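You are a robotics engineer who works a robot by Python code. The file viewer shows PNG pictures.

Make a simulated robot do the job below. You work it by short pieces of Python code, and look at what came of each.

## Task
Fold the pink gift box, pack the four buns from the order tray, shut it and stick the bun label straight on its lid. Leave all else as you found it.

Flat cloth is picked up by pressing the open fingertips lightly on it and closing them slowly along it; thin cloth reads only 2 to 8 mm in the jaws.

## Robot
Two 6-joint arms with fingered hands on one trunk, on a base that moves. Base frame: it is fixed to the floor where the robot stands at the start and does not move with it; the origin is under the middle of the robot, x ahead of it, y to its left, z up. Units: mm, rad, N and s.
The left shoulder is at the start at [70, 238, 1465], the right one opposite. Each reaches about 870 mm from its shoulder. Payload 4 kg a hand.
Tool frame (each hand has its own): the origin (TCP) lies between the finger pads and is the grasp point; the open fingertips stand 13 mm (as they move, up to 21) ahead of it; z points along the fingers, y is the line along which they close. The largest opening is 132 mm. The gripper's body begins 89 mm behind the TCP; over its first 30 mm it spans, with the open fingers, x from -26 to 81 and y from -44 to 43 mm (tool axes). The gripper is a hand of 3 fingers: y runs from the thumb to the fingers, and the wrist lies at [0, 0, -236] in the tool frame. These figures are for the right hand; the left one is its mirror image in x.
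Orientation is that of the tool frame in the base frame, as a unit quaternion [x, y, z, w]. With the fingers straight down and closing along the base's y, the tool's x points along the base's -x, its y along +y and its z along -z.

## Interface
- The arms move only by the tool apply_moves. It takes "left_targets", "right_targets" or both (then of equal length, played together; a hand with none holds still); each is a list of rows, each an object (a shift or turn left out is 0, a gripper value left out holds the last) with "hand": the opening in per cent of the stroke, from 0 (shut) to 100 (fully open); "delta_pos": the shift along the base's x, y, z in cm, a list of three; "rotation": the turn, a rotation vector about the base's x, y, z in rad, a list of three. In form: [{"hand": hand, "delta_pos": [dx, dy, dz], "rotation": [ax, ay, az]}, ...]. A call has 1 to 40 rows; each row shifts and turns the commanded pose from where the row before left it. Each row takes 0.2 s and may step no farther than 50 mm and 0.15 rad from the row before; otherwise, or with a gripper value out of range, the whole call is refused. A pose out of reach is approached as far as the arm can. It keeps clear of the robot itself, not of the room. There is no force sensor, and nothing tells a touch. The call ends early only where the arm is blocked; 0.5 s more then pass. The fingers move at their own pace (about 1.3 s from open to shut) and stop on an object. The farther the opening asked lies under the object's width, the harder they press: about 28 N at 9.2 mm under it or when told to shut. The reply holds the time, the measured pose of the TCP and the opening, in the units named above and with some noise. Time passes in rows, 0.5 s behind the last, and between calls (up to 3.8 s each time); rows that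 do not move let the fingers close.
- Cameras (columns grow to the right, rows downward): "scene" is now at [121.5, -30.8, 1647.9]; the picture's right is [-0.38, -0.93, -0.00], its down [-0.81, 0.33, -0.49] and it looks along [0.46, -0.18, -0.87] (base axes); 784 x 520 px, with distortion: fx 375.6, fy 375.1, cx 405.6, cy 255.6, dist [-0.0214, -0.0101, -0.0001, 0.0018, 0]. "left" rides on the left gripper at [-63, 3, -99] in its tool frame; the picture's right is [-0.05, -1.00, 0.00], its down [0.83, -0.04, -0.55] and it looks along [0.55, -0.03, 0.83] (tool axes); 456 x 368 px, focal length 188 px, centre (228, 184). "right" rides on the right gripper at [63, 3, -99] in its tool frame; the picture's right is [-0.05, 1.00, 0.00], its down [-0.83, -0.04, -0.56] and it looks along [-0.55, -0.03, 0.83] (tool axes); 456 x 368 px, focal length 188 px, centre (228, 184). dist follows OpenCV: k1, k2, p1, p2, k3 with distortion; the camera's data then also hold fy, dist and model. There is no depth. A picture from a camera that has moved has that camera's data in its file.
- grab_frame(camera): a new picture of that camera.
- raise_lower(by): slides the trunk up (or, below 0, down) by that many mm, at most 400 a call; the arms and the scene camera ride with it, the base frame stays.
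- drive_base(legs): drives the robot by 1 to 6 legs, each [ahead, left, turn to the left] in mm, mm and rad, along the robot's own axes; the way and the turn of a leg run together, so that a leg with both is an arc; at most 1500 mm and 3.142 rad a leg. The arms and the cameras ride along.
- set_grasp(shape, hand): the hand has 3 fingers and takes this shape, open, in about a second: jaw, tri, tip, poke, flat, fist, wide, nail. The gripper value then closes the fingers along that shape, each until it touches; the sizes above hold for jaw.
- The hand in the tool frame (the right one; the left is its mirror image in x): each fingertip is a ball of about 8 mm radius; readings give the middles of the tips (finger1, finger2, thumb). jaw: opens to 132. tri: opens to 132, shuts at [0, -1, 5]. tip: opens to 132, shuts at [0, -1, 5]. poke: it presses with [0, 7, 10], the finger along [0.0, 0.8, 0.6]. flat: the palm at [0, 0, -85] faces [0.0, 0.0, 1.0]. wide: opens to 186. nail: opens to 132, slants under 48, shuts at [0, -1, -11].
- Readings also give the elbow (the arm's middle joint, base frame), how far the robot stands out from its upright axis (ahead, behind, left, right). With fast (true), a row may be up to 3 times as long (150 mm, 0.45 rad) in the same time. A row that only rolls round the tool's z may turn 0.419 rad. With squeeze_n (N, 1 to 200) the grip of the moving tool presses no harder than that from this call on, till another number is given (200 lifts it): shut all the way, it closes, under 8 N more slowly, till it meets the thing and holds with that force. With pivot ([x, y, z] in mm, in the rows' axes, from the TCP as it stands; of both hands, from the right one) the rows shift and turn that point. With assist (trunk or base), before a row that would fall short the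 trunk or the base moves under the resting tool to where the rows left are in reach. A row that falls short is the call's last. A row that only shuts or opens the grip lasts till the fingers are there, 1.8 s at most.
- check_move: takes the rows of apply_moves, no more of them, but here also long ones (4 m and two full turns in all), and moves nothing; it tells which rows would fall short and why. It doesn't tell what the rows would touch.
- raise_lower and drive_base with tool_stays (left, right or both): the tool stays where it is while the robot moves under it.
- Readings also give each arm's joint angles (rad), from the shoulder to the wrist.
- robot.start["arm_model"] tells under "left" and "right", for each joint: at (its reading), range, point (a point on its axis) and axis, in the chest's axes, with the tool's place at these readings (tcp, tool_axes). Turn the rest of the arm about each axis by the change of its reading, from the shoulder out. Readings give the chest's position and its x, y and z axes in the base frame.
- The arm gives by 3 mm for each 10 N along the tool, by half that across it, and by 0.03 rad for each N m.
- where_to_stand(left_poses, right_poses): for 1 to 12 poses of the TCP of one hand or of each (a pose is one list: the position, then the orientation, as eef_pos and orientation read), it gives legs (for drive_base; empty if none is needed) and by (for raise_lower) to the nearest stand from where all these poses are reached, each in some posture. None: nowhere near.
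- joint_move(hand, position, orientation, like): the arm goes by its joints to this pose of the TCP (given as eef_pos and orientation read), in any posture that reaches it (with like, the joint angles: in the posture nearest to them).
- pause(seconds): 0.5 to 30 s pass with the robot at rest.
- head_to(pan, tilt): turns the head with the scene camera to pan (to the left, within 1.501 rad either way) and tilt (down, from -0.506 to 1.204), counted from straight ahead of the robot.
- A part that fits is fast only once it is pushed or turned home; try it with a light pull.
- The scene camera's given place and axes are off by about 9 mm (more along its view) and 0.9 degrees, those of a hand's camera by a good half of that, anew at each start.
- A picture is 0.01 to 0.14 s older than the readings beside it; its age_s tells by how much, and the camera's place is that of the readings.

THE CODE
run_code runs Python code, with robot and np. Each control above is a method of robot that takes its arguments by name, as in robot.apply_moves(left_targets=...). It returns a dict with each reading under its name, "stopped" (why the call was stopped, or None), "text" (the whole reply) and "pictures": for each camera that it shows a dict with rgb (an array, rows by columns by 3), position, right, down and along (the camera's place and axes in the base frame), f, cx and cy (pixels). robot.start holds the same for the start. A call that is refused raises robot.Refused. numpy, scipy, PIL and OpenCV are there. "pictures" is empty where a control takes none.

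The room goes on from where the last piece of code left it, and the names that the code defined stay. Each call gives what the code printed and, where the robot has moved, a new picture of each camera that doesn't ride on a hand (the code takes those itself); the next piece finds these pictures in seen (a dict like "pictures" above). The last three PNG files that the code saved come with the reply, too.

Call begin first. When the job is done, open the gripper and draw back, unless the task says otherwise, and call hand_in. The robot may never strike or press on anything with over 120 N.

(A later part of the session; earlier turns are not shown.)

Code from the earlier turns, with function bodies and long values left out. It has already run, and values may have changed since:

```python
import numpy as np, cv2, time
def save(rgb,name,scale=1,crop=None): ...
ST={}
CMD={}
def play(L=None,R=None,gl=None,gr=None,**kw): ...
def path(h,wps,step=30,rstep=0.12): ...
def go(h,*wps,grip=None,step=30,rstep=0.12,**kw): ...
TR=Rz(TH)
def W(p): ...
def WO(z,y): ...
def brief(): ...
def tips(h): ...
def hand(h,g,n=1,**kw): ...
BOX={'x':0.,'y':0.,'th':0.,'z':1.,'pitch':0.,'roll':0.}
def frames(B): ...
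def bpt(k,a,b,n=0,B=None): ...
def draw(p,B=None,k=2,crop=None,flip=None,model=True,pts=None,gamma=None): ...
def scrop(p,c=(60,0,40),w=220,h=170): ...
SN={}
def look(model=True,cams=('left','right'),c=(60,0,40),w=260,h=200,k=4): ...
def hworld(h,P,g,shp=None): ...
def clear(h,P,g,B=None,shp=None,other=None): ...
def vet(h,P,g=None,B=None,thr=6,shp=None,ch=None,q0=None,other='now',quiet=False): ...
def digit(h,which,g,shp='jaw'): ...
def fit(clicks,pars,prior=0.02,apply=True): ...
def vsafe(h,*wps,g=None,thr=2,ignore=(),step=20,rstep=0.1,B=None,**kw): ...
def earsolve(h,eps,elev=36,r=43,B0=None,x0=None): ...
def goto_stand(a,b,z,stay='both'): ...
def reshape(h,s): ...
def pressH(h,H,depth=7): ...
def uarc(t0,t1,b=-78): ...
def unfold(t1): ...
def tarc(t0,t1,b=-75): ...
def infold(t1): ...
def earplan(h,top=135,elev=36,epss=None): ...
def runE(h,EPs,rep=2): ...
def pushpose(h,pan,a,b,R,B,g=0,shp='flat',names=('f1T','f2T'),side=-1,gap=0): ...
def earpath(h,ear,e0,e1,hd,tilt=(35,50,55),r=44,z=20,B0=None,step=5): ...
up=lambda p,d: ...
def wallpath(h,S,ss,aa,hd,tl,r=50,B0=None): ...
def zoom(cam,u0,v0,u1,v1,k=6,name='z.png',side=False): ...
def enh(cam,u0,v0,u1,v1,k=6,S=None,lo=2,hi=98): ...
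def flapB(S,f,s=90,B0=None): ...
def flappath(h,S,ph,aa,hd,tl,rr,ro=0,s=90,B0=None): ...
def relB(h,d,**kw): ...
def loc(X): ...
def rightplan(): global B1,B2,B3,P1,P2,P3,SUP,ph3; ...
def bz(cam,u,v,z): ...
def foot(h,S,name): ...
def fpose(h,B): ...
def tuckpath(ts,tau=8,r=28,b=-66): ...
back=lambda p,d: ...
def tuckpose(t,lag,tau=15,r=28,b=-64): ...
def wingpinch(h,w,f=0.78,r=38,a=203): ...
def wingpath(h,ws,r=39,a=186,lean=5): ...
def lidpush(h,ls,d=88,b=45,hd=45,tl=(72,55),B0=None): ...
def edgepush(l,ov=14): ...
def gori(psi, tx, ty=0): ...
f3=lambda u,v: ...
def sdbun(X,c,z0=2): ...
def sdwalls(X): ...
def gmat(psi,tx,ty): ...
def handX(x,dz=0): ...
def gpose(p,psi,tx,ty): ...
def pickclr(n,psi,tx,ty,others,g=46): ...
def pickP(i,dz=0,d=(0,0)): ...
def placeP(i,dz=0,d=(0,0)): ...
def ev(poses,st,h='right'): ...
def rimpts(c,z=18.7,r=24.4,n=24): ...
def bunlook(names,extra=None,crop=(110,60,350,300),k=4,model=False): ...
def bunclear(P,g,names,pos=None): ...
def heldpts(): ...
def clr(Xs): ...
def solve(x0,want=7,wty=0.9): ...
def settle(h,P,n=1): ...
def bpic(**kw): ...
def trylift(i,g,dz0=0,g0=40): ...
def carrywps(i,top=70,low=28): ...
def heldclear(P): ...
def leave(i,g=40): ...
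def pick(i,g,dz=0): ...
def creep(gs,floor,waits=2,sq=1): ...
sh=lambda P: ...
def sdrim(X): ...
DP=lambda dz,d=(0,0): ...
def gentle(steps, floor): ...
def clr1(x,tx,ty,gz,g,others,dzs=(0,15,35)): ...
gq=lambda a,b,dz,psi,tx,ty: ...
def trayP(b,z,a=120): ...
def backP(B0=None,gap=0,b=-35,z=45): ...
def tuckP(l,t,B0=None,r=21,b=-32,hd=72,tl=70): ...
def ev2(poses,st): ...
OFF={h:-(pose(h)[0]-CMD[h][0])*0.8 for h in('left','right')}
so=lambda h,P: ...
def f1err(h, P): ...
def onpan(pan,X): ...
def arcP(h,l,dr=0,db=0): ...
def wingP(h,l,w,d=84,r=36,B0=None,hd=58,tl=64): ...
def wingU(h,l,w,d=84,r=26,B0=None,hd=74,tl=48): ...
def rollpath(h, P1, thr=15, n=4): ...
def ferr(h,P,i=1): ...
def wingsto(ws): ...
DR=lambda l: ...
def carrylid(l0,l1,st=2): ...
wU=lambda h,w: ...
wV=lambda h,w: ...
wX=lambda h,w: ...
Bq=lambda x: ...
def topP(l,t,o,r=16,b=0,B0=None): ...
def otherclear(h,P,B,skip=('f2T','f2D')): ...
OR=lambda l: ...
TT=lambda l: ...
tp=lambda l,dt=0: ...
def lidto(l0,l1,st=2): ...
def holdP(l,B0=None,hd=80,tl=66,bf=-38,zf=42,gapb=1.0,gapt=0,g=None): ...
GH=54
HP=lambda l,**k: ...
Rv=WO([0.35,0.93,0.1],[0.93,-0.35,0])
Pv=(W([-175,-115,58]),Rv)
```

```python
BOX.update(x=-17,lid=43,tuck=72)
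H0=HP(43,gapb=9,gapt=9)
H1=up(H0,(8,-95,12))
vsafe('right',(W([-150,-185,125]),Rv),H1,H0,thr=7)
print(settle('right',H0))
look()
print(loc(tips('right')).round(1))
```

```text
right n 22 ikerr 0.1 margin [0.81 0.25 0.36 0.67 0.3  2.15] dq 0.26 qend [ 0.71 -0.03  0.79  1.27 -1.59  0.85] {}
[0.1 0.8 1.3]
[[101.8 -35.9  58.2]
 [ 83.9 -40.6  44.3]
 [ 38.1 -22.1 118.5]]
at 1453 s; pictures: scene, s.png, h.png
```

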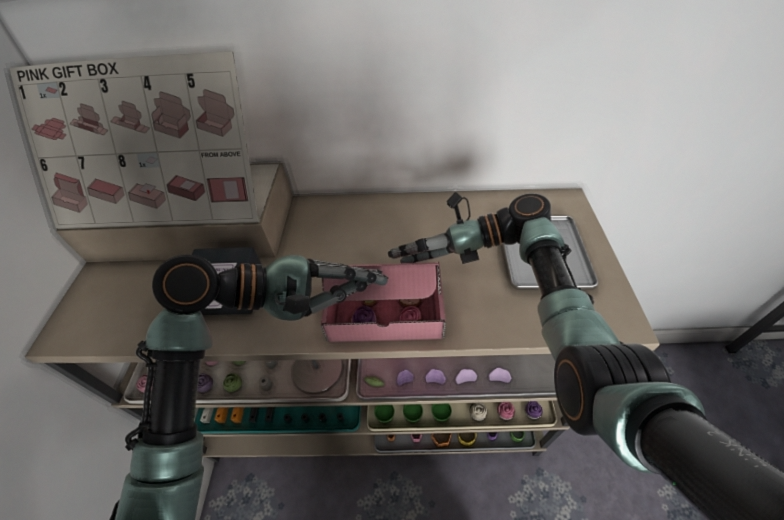

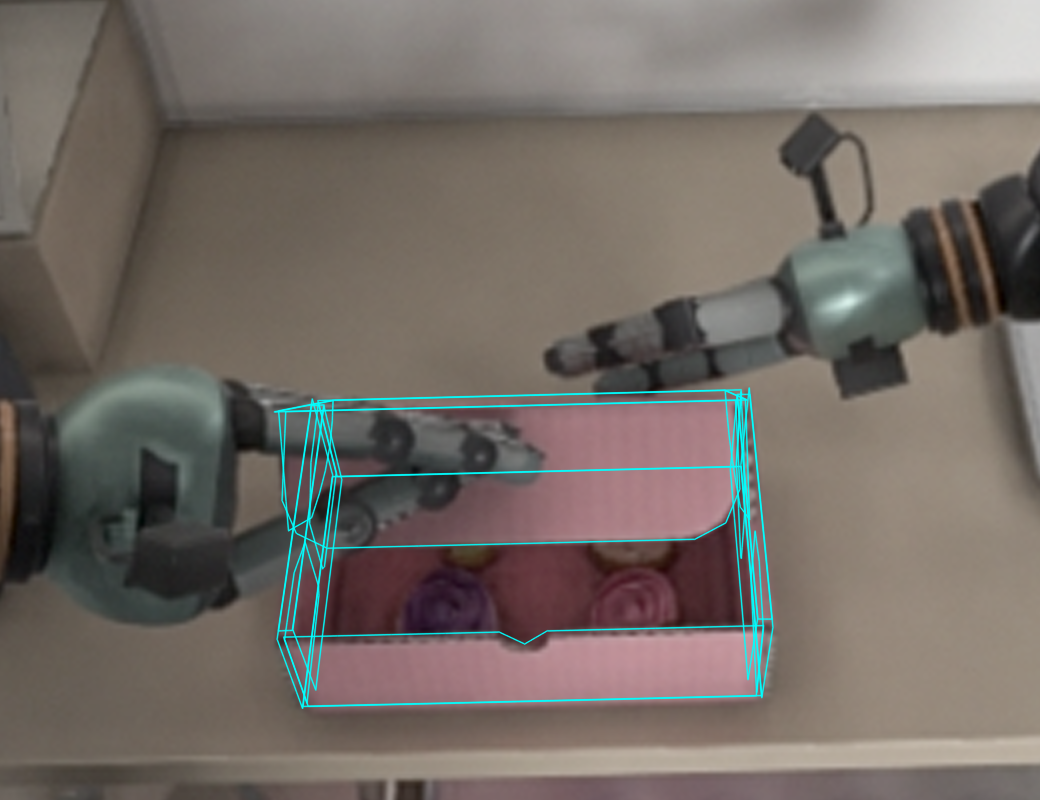

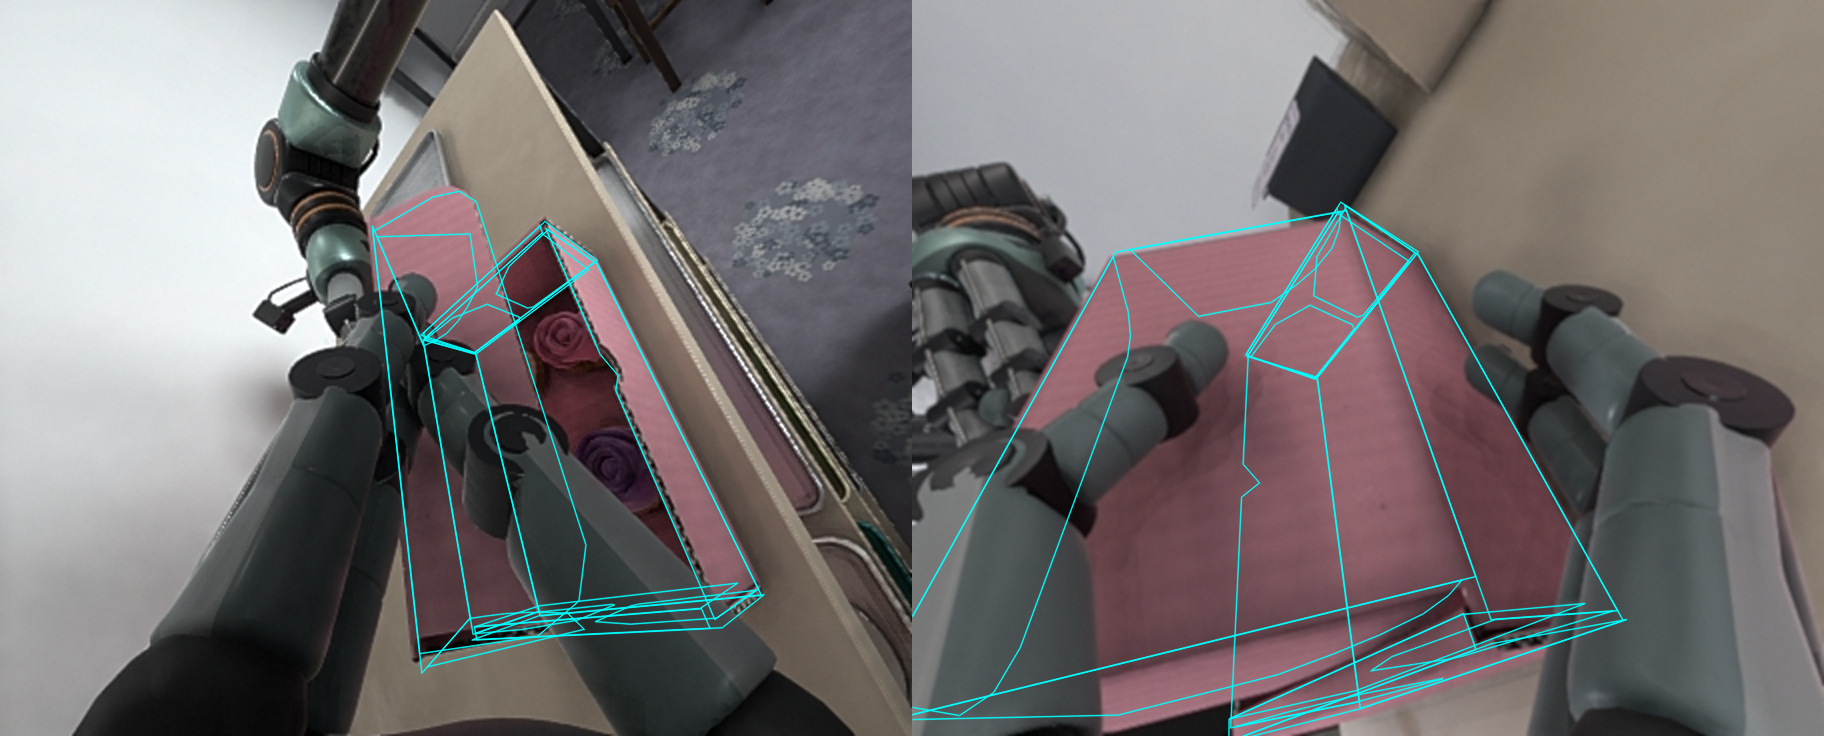

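```python
BOX.update(x=-18.5)
OFF['right']=CMD['right'][0]-H0[0]-TR.apply([0.1,0.8,1.3])*0.7
go('right',so('right',HP(43,gapb=0.5,gapt=1.5)),step=4)
ls=np.linspace(43,60,9)
L=[so('left',tp(l)) for l in ls];R=[so('right',HP(l,gapb=0.5,gapt=1.0)) for l in ls]
vet('left',L,B=[dict(BOX,lid=l,tuck=TT(l)) for l in ls],other=[hworld('right',r,GH) for r in R],thr=8)
play(L=L,R=R);hand('left',None,1)
BOX.update(lid=60,tuck=TT(60))
print(loc(tips('right')).round(1),onpan('lid',tips('right')[2]),ferr('left',tp(60)))
look()
```

```text
left n 9 ikerr 0.1 margin [1.11 0.3  0.45 1.69 0.46 2.28] dq 0.05 qend [-0.04  0.13  2.05  1.17 -1.45 -0.72] {'lid': (5.2, 'f2T', 8), 'tuck': (0.1, 'f2T', 8)}
[[ 87.  -35.6  61.3]
 [ 73.5 -41.8  42.8]
 [ 10.2 -27.2 105. ]] [[193.5 -27.5  -9.7]] [ 0.71  1.46 -0.76]
at 1456 s; pictures: scene, s.png, h.png
```

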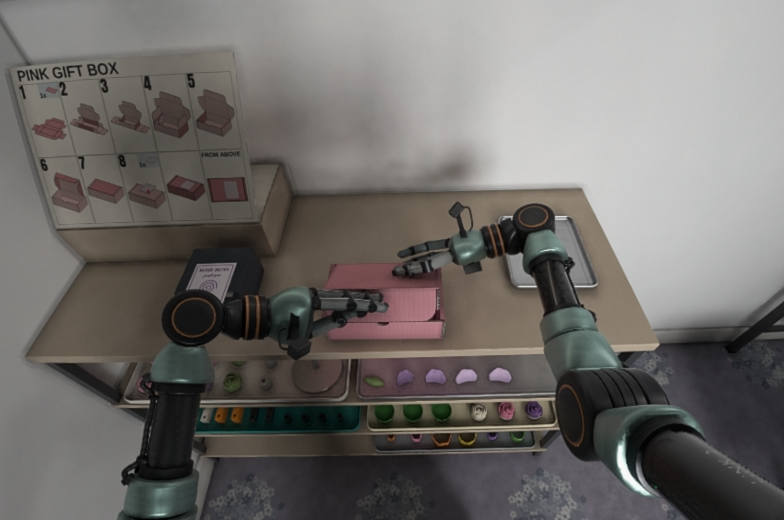

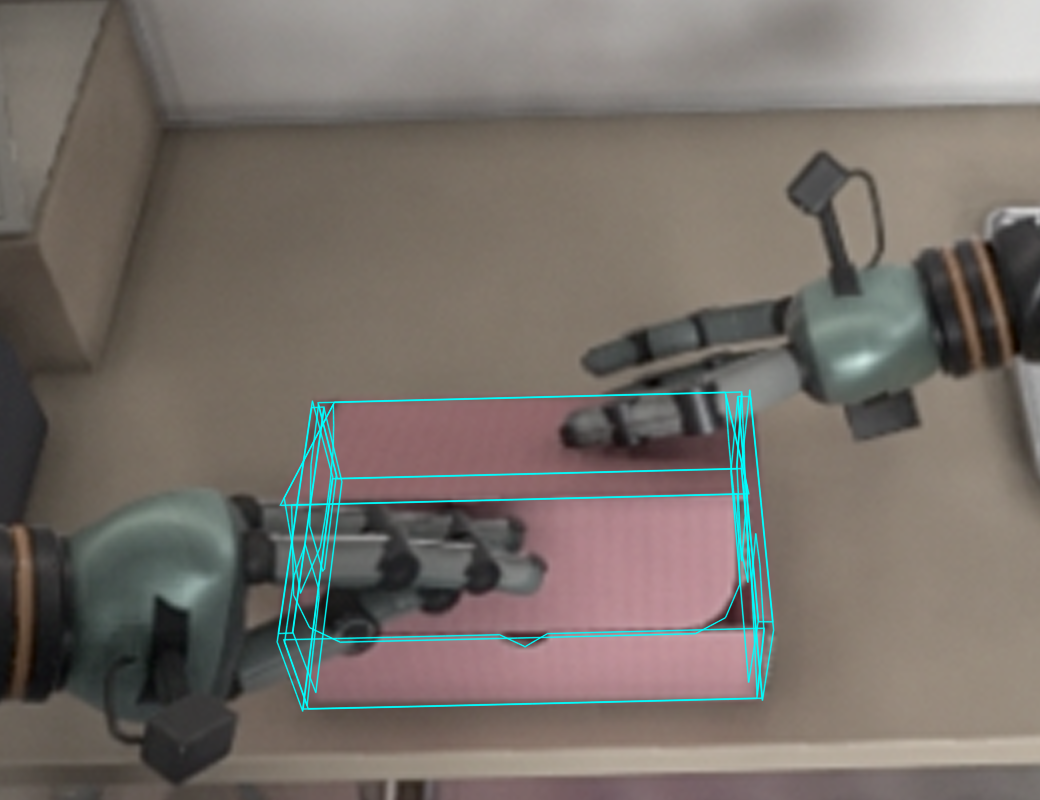

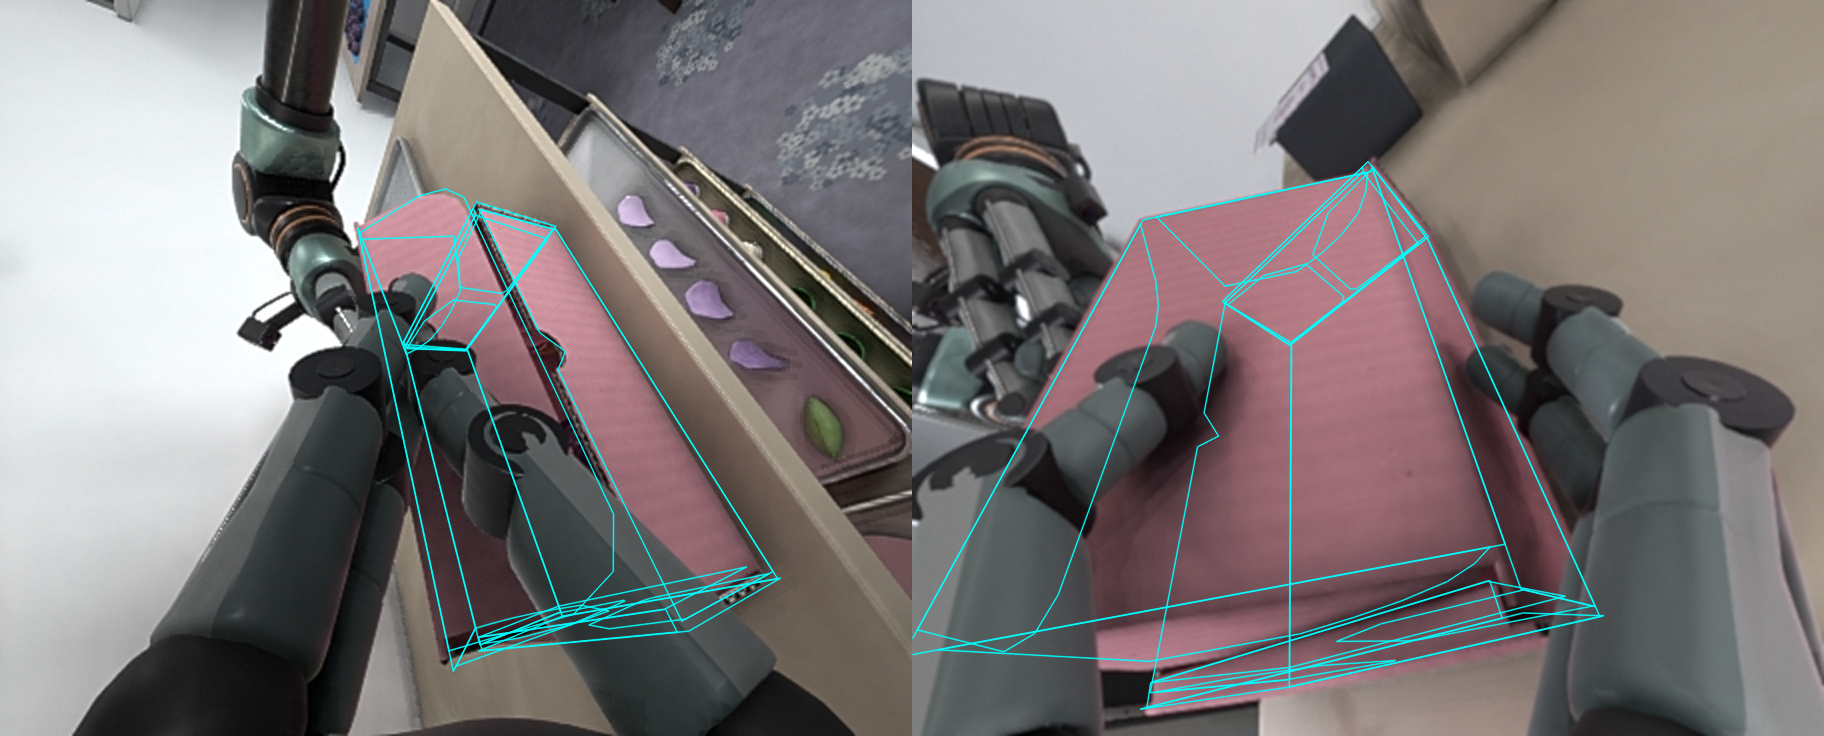

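```python
play(L=path('left',[so('left',topP(60,t,OR(60),r=15)) for t in (65,58,50)],3,0.08))
n=-frames(dict(BOX,tuck=58))['tuck'][0][:,2]
go('left',up(CMD['left'],n*18),step=6)
BOX.update(tuck=59)
print(loc(tips('right')).round(1),onpan('lid',tips('right')[2]))
look()
```

```text
[[ 86.6 -36.6  60.6]
 [ 73.1 -42.8  42.1]
 [ 10.2 -28.6 105.5]] [[193.7 -28.8 -10.1]]
at 1458 s; pictures: scene, s.png, h.png
```

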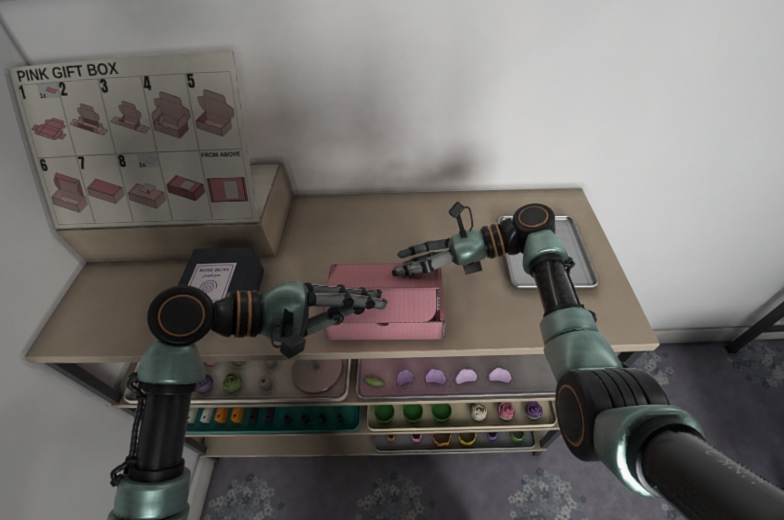

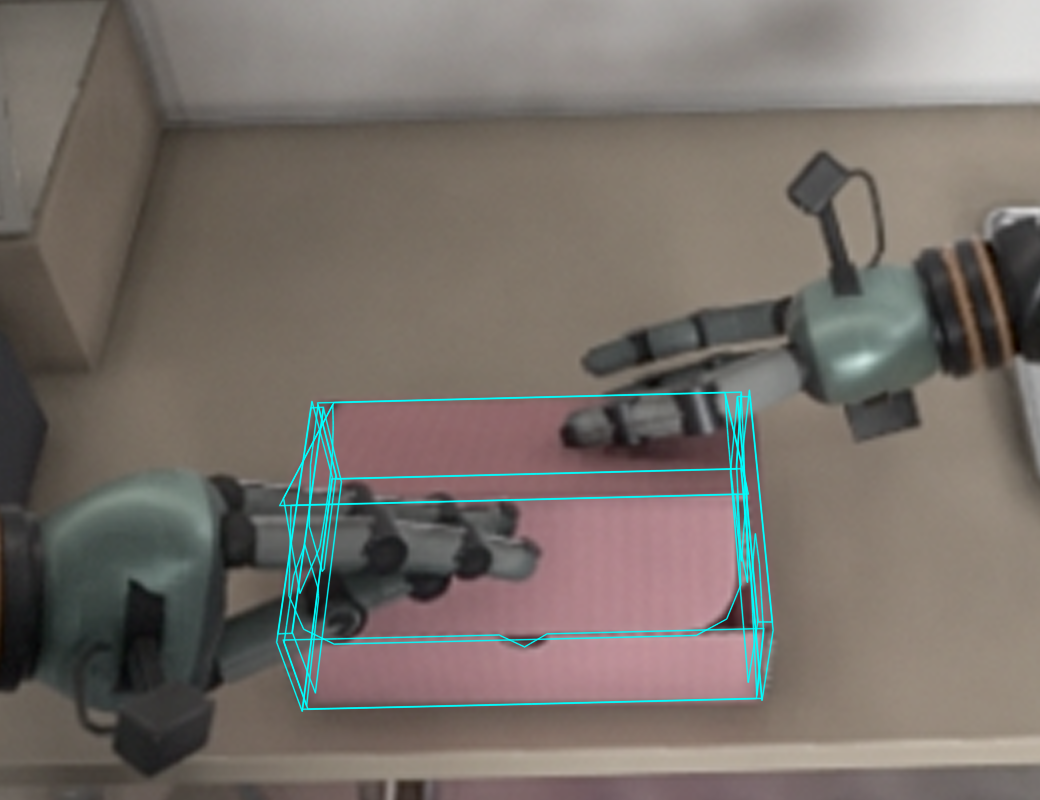

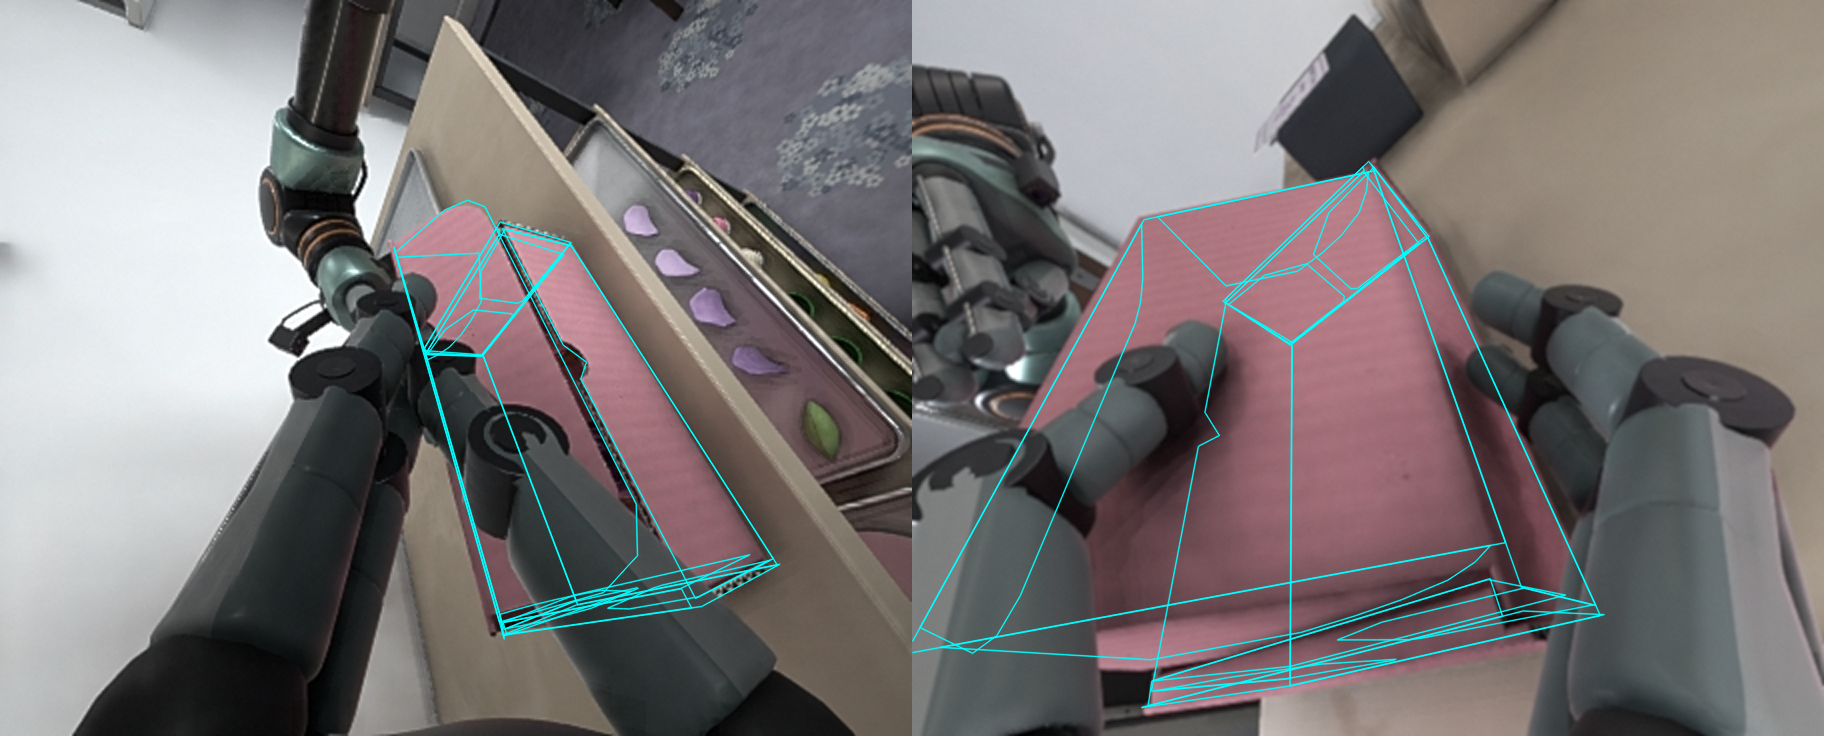

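```python
KP=lambda l,t,r=21:tuckP(l,t,r=r,b=-36)
seqs=[(60,t) for t in (50,60,70,80,90,100,108)]+[(64,108),(68,106),(71,103)]
for l,t in seqs:
    B=dict(BOX,lid=l,tuck=max(t,59))
    print(l,t,loc(bpt('tuck',301,0,0,B)).round(1),{k:(round(v[0],1),v[1]) for k,v in clear('left',KP(l,t),0,B,other=hworld('right',HP(l),GH)).items() if v[0]<10})
print(ev([KP(l,t) for l,t in seqs],(-545,-44,421,0),'left'))
P=KP(60,45)
vsafe('left',up(P,(-5,0,8)),P,thr=2)
OFF['left']=np.zeros(3);print(settle('left',P,2));OFF['left']=CMD['left'][0]-P[0];print(OFF,ferr('left',P))
look()
```

```text
60 50 [-88.4   0.3  99.3] {'tuck': (3.2, 'f2T')}
60 60 [-88.    0.3  98.5] {'tuck': (-0.0, 'f2T')}
60 70 [-82.7   0.2  90.5] {'tuck': (-0.0, 'f2T')}
60 80 [-76.2   0.2  83.6] {'tuck': (0.0, 'f2T')}
60 90 [-68.6   0.2  78. ] {'tuck': (0.0, 'f2T')}
60 100 [-60.1   0.2  73.7] {'tuck': (0.0, 'f2T')}
60 108 [-52.8   0.2  71.4] {'tuck': (-0.0, 'f2T')}
64 108 [-53.4   0.2  63.2] {'tuck': (0.0, 'f2T')}
68 106 [-55.2   0.2  55.1] {'lid': (10.0, 'f2D'), 'tuck': (-0.0, 'f2T')}
71 103 [-57.7   0.1  49. ] {'lid': (10.0, 'f2D'), 'tuck': (-0.0, 'f2T')}
(0.17, 1, 0)
left n 4 ikerr 0.1 margin [1.06 0.18 0.4  1.72 0.54 1.91] dq 0.14 qend [-0.08 -0.01  2.04  1.11 -1.43 -1.09] {'tuck': (4.8, 'f2T', 3)}
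[ 0.3  0.3 -0.8]
{'left': array([ 1.16, -1.33, -0.05]), 'right': array([ 0.42, -0.61, -1.94])} [-0.12  0.78 -4.22]
at 1461 s; pictures: scene, s.png, h.png
```

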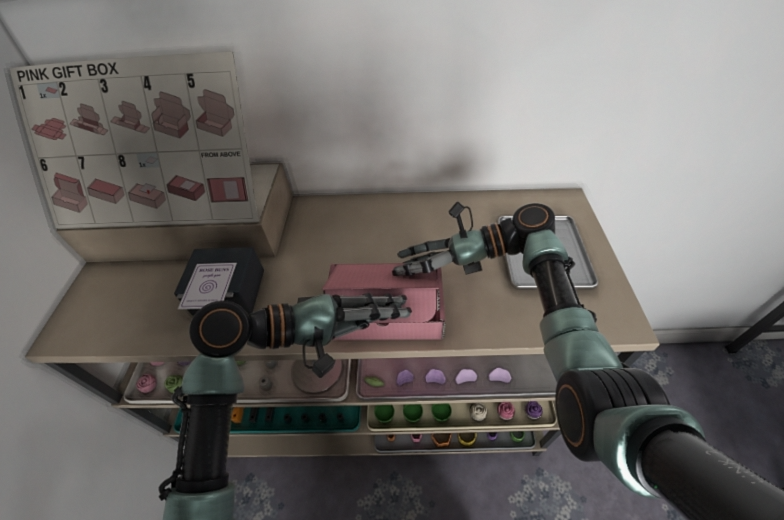

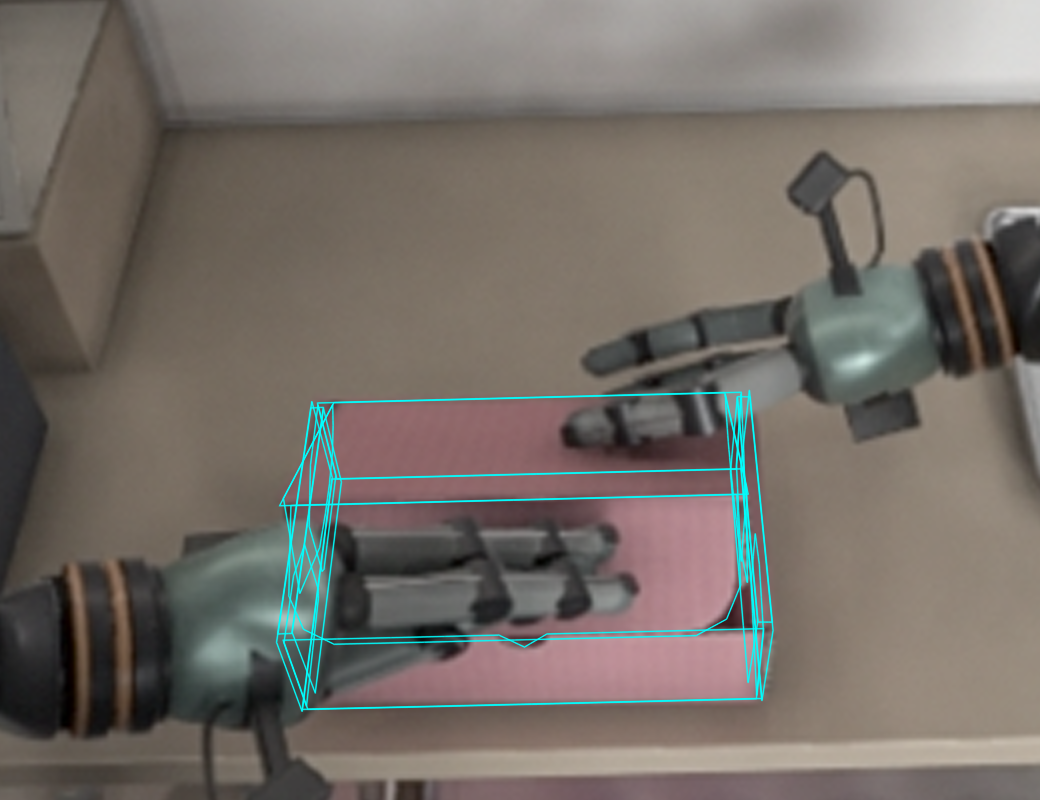

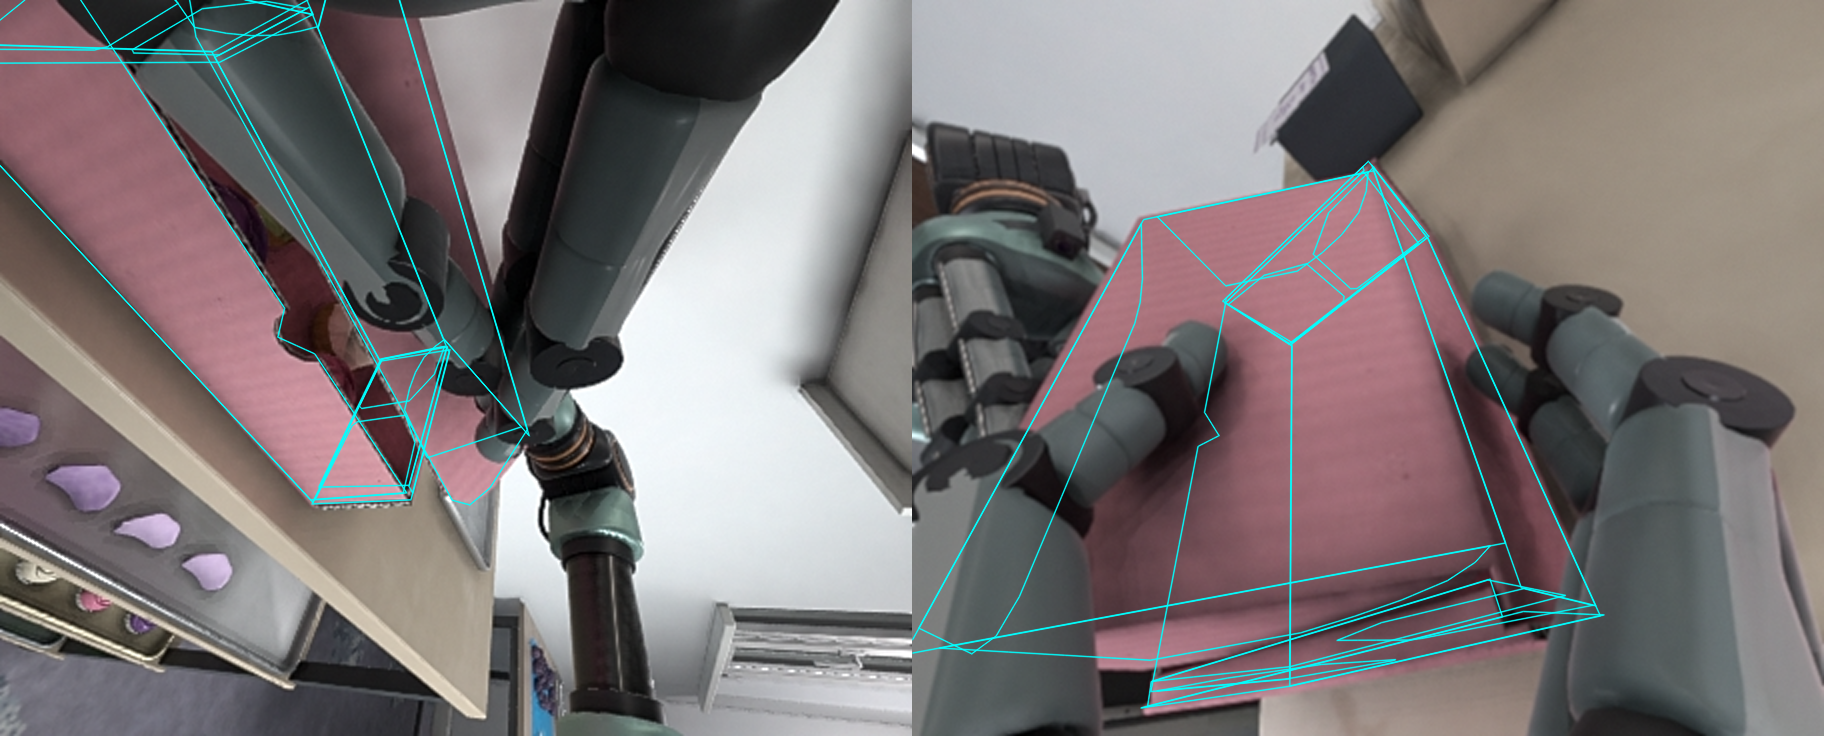

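```python
print(ST['left_fingertips'],digit('left','f2',0,'flat'))
OFF['left']=OFF['left']+[0,0,3.5]
def tuckto(l0,t0,l1,t1,n=None,r0=21,r1=21,gb=0.5):
    n=n or int(max(abs(l1-l0)/1.0,abs(t1-t0)/4))+2
    ls=np.linspace(l0,l1,n);ts=np.linspace(t0,t1,n);rs=np.linspace(r0,r1,n)
    ok=play(L=[so('left',KP(l,t,r)) for l,t,r in zip(ls,ts,rs)],R=[so('right',HP(l,gapb=gb,gapt=0.7)) for l in ls])
    hand('left',None,1);BOX.update(lid=l1,tuck=t1)
    print(ok,'left',ferr('left',KP(l1,t1,r1)).round(1),onpan('tuck',tips('left')[1]),'thumb',onpan('lid',tips('right')[2]),'f2',loc(tips('right')[1]).round(1))
tuckto(60,45,61,97)
look()
```

```text
[[-12.7, 20.0, 16.0], [11.7, 21.0, 16.5], [0.1, 19.9, 3.0]] [12.  24.3 16. ]
True left [-1.2 -0.7  0.1] [[267.9 -36.7 -10.2]] thumb [[191.2 -30.  -10. ]] f2 [ 77.5 -42.6  41.7]
at 1465 s; pictures: scene, s.png, h.png
```

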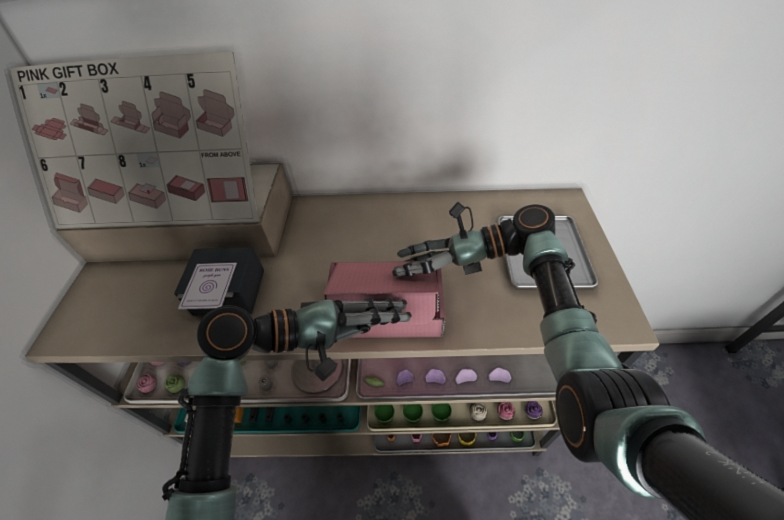

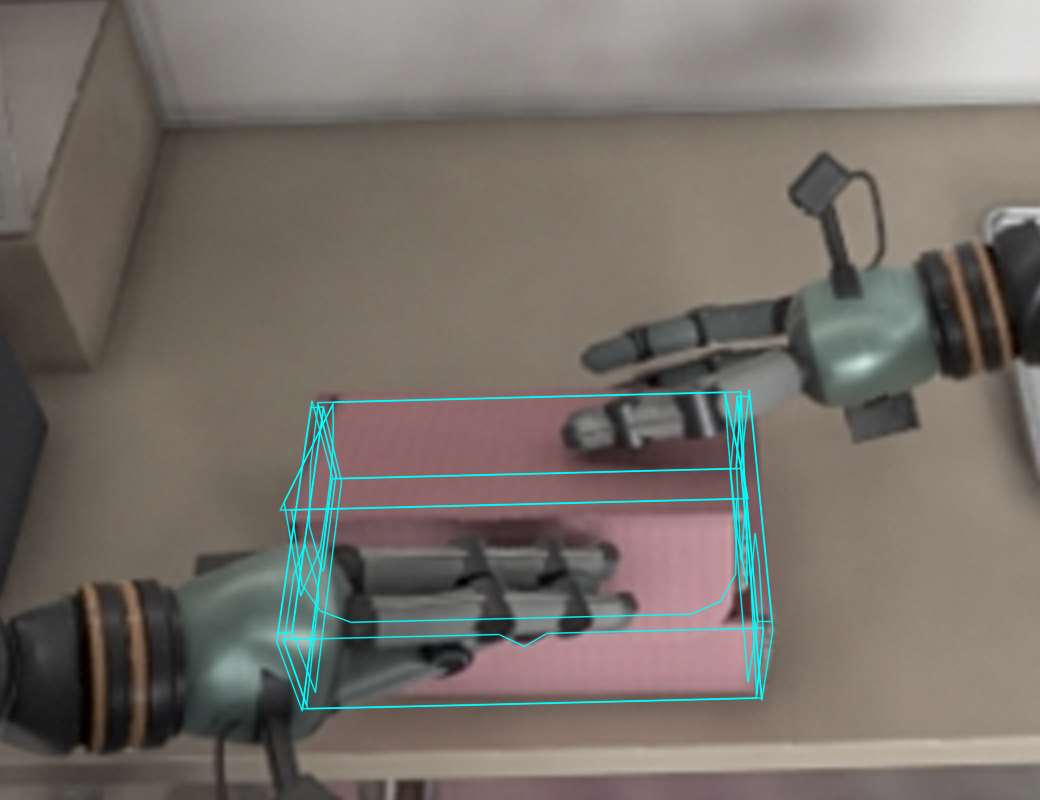

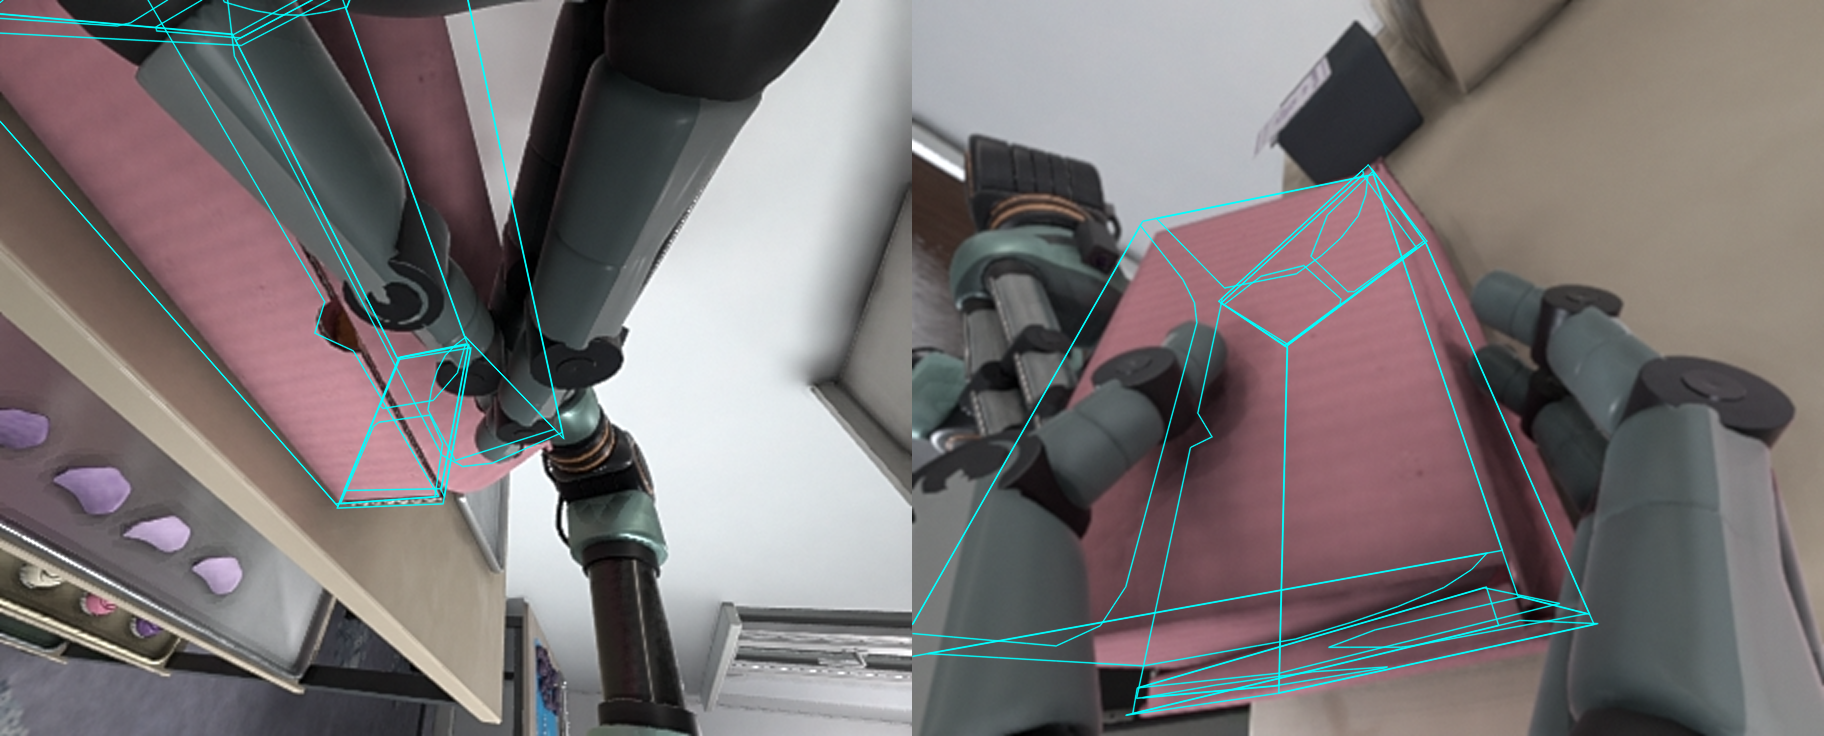

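```python
fit([('scene','lid',122.5,92.5,336,396),('scene','lid',246.5,92.5,289,520),('scene','lid',246.5,-92.5,748,510),('scene','base',-64,-102.7,762,692),
     ('right','lid',246.5,92.5,1156,234),('right','lid',122.5,92.5,1378,172),('left','base',-64,-102.7,346,502),('left','lid',246.5,-92.5,552,447)],['x','y','th','lid'])
for t in (75,80,85,90,95):
    BOX['tuck']=t;print(t,onpan('tuck',tips('left')[1]),loc(bpt('tuck',301,0)).round(1))
BOX['tuck']=85
save(np.hstack([draw(SN['left'],k=5,crop=(130,90,310,240)),draw(SN['left'],k=5,crop=(130,90,310,240),model=False)]),'z.png')
save(draw(SN['scene'],k=8,crop=scrop(SN['scene'],(-30,-60,60),110,100),model=False),'s.png')
```

```text
{'x': -15.4, 'y': -5.5, 'th': -0.0, 'lid': 64.9} res [0.6 0.6 1.  0.8 1.  0.4 2.4 2.5]
75 [[263.9 -34.8  -7.2]] [-81.4   0.2  74.5]
80 [[263.2 -34.8  -8.7]] [-77.8   0.2  71.5]
85 [[262.4 -34.8 -10.1]] [-73.8   0.2  68.8]
90 [[261.4 -34.8 -11.5]] [-69.7   0.2  66.5]
95 [[260.4 -34.8 -12.7]] [-65.3   0.2  64.6]
at 1465 s; pictures: z.png, s.png
```

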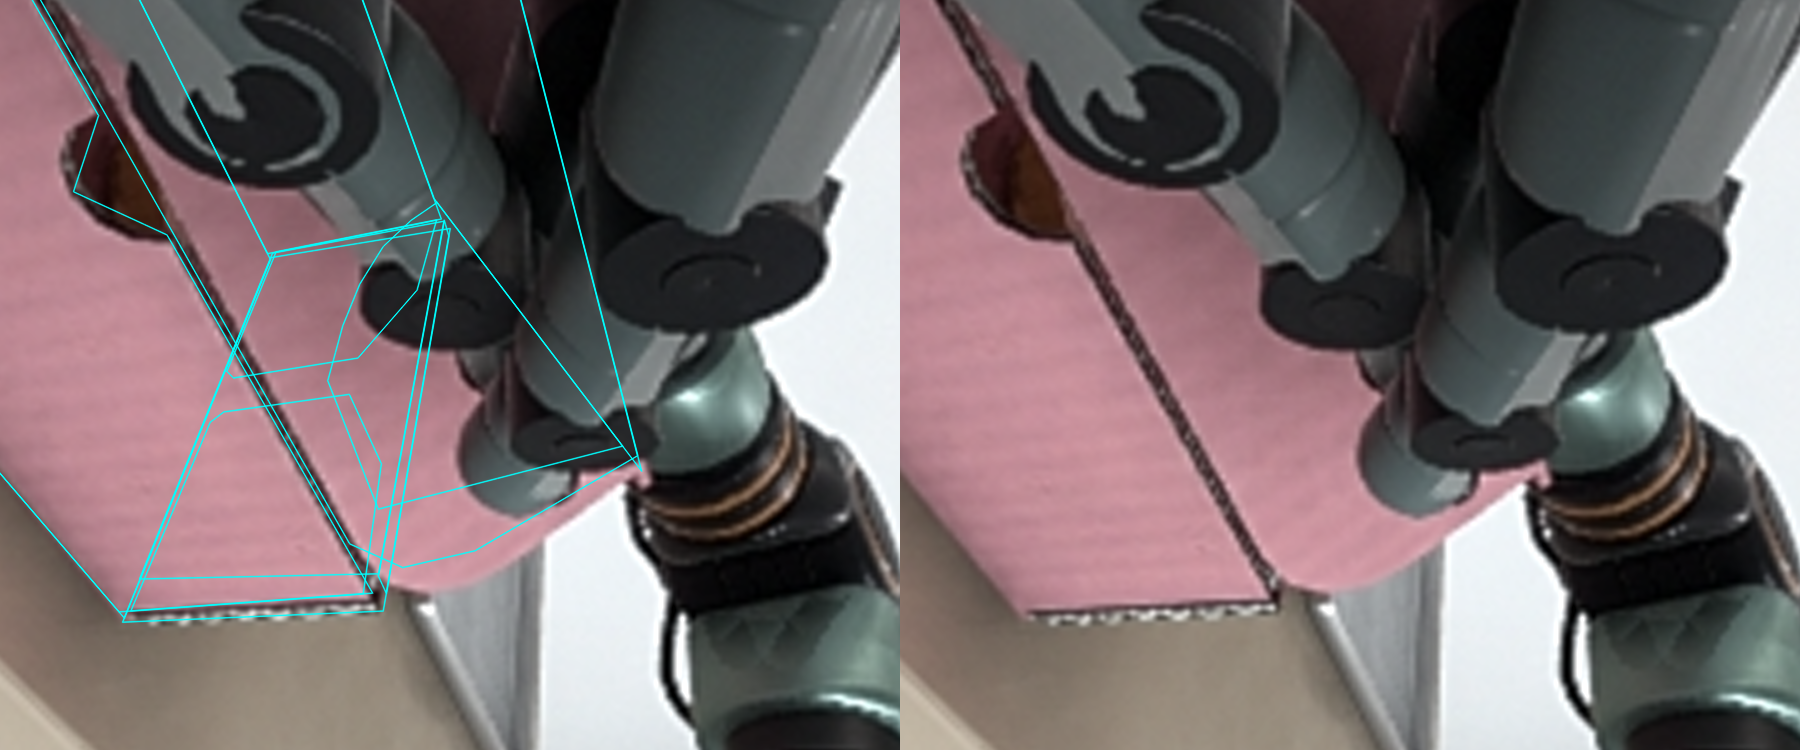

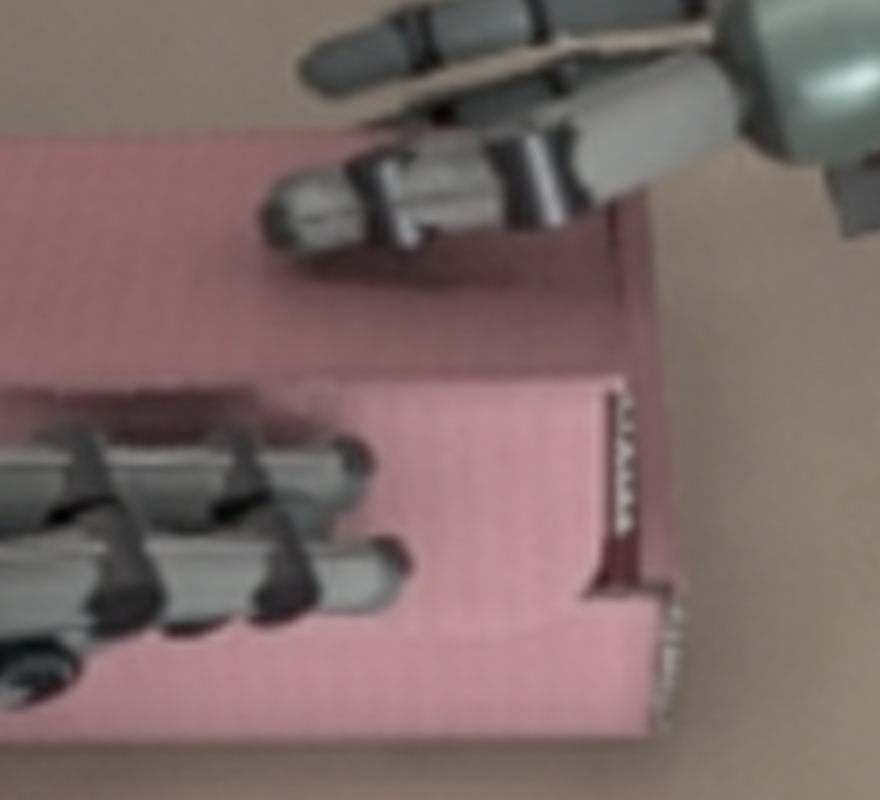

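```python
BR=dict(BOX,x=-18.5,y=-3.5,th=0)
Bold=dict(BR)
play(L=[so('left',tuckP(l,t,B0=Bold,r=21,b=-36)) for l,t in zip(np.linspace(61,60,10),np.linspace(97,48,10))])
BOX.update(x=-16,y=-4.5,lid=60,tuck=60)
go('left',up(CMD['left'],(-7,0,8)),step=5)
seqs=[(60,50,40),(60,60,40),(60,70,38),(60,80,36),(60,90,33),(60,100,31),(60,108,29),(64,108,28),(68,106,27),(71,103,26)]
for l,t,r in seqs:
    B=dict(BOX,lid=l,tuck=max(t,59))
    print(l,t,loc(bpt('tuck',301,0,0,B)).round(1),{k:(round(v[0],1),v[1]) for k,v in clear('left',KP(l,t,r),0,B,other=hworld('right',HP(l,B0=BR),GH)).items() if v[0]<10})
go('left',so('left',KP(60,42,40)),step=6)
print(loc(tips('right')).round(1))
look()
```

```text
60 50 [-88.4   0.3  99.3] {'tuck': (6.1, 'f2T')}
60 60 [-88.    0.3  98.5] {'tuck': (0.0, 'f2T')}
60 70 [-82.7   0.2  90.5] {'tuck': (-0.0, 'f2T')}
60 80 [-76.2   0.2  83.6] {'tuck': (-0.0, 'f2T')}
60 90 [-68.6   0.2  78. ] {'tuck': (0.0, 'f2T')}
60 100 [-60.1   0.2  73.7] {'tuck': (0.0, 'f2T')}
60 108 [-52.8   0.2  71.4] {'tuck': (0.0, 'f2T')}
64 108 [-53.4   0.2  63.2] {'tuck': (0.0, 'f2T')}
68 106 [-55.2   0.2  55.1] {'tuck': (0.0, 'f2T')}
71 103 [-57.7   0.1  49. ] {'F': (9.1, 'f2T'), 'tuck': (0.0, 'f2T')}
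[[ 85.8 -35.5  60.2]
 [ 71.5 -41.1  41.9]
 [  8.  -29.2 103.4]]
at 1470 s; pictures: scene, s.png, h.png
```

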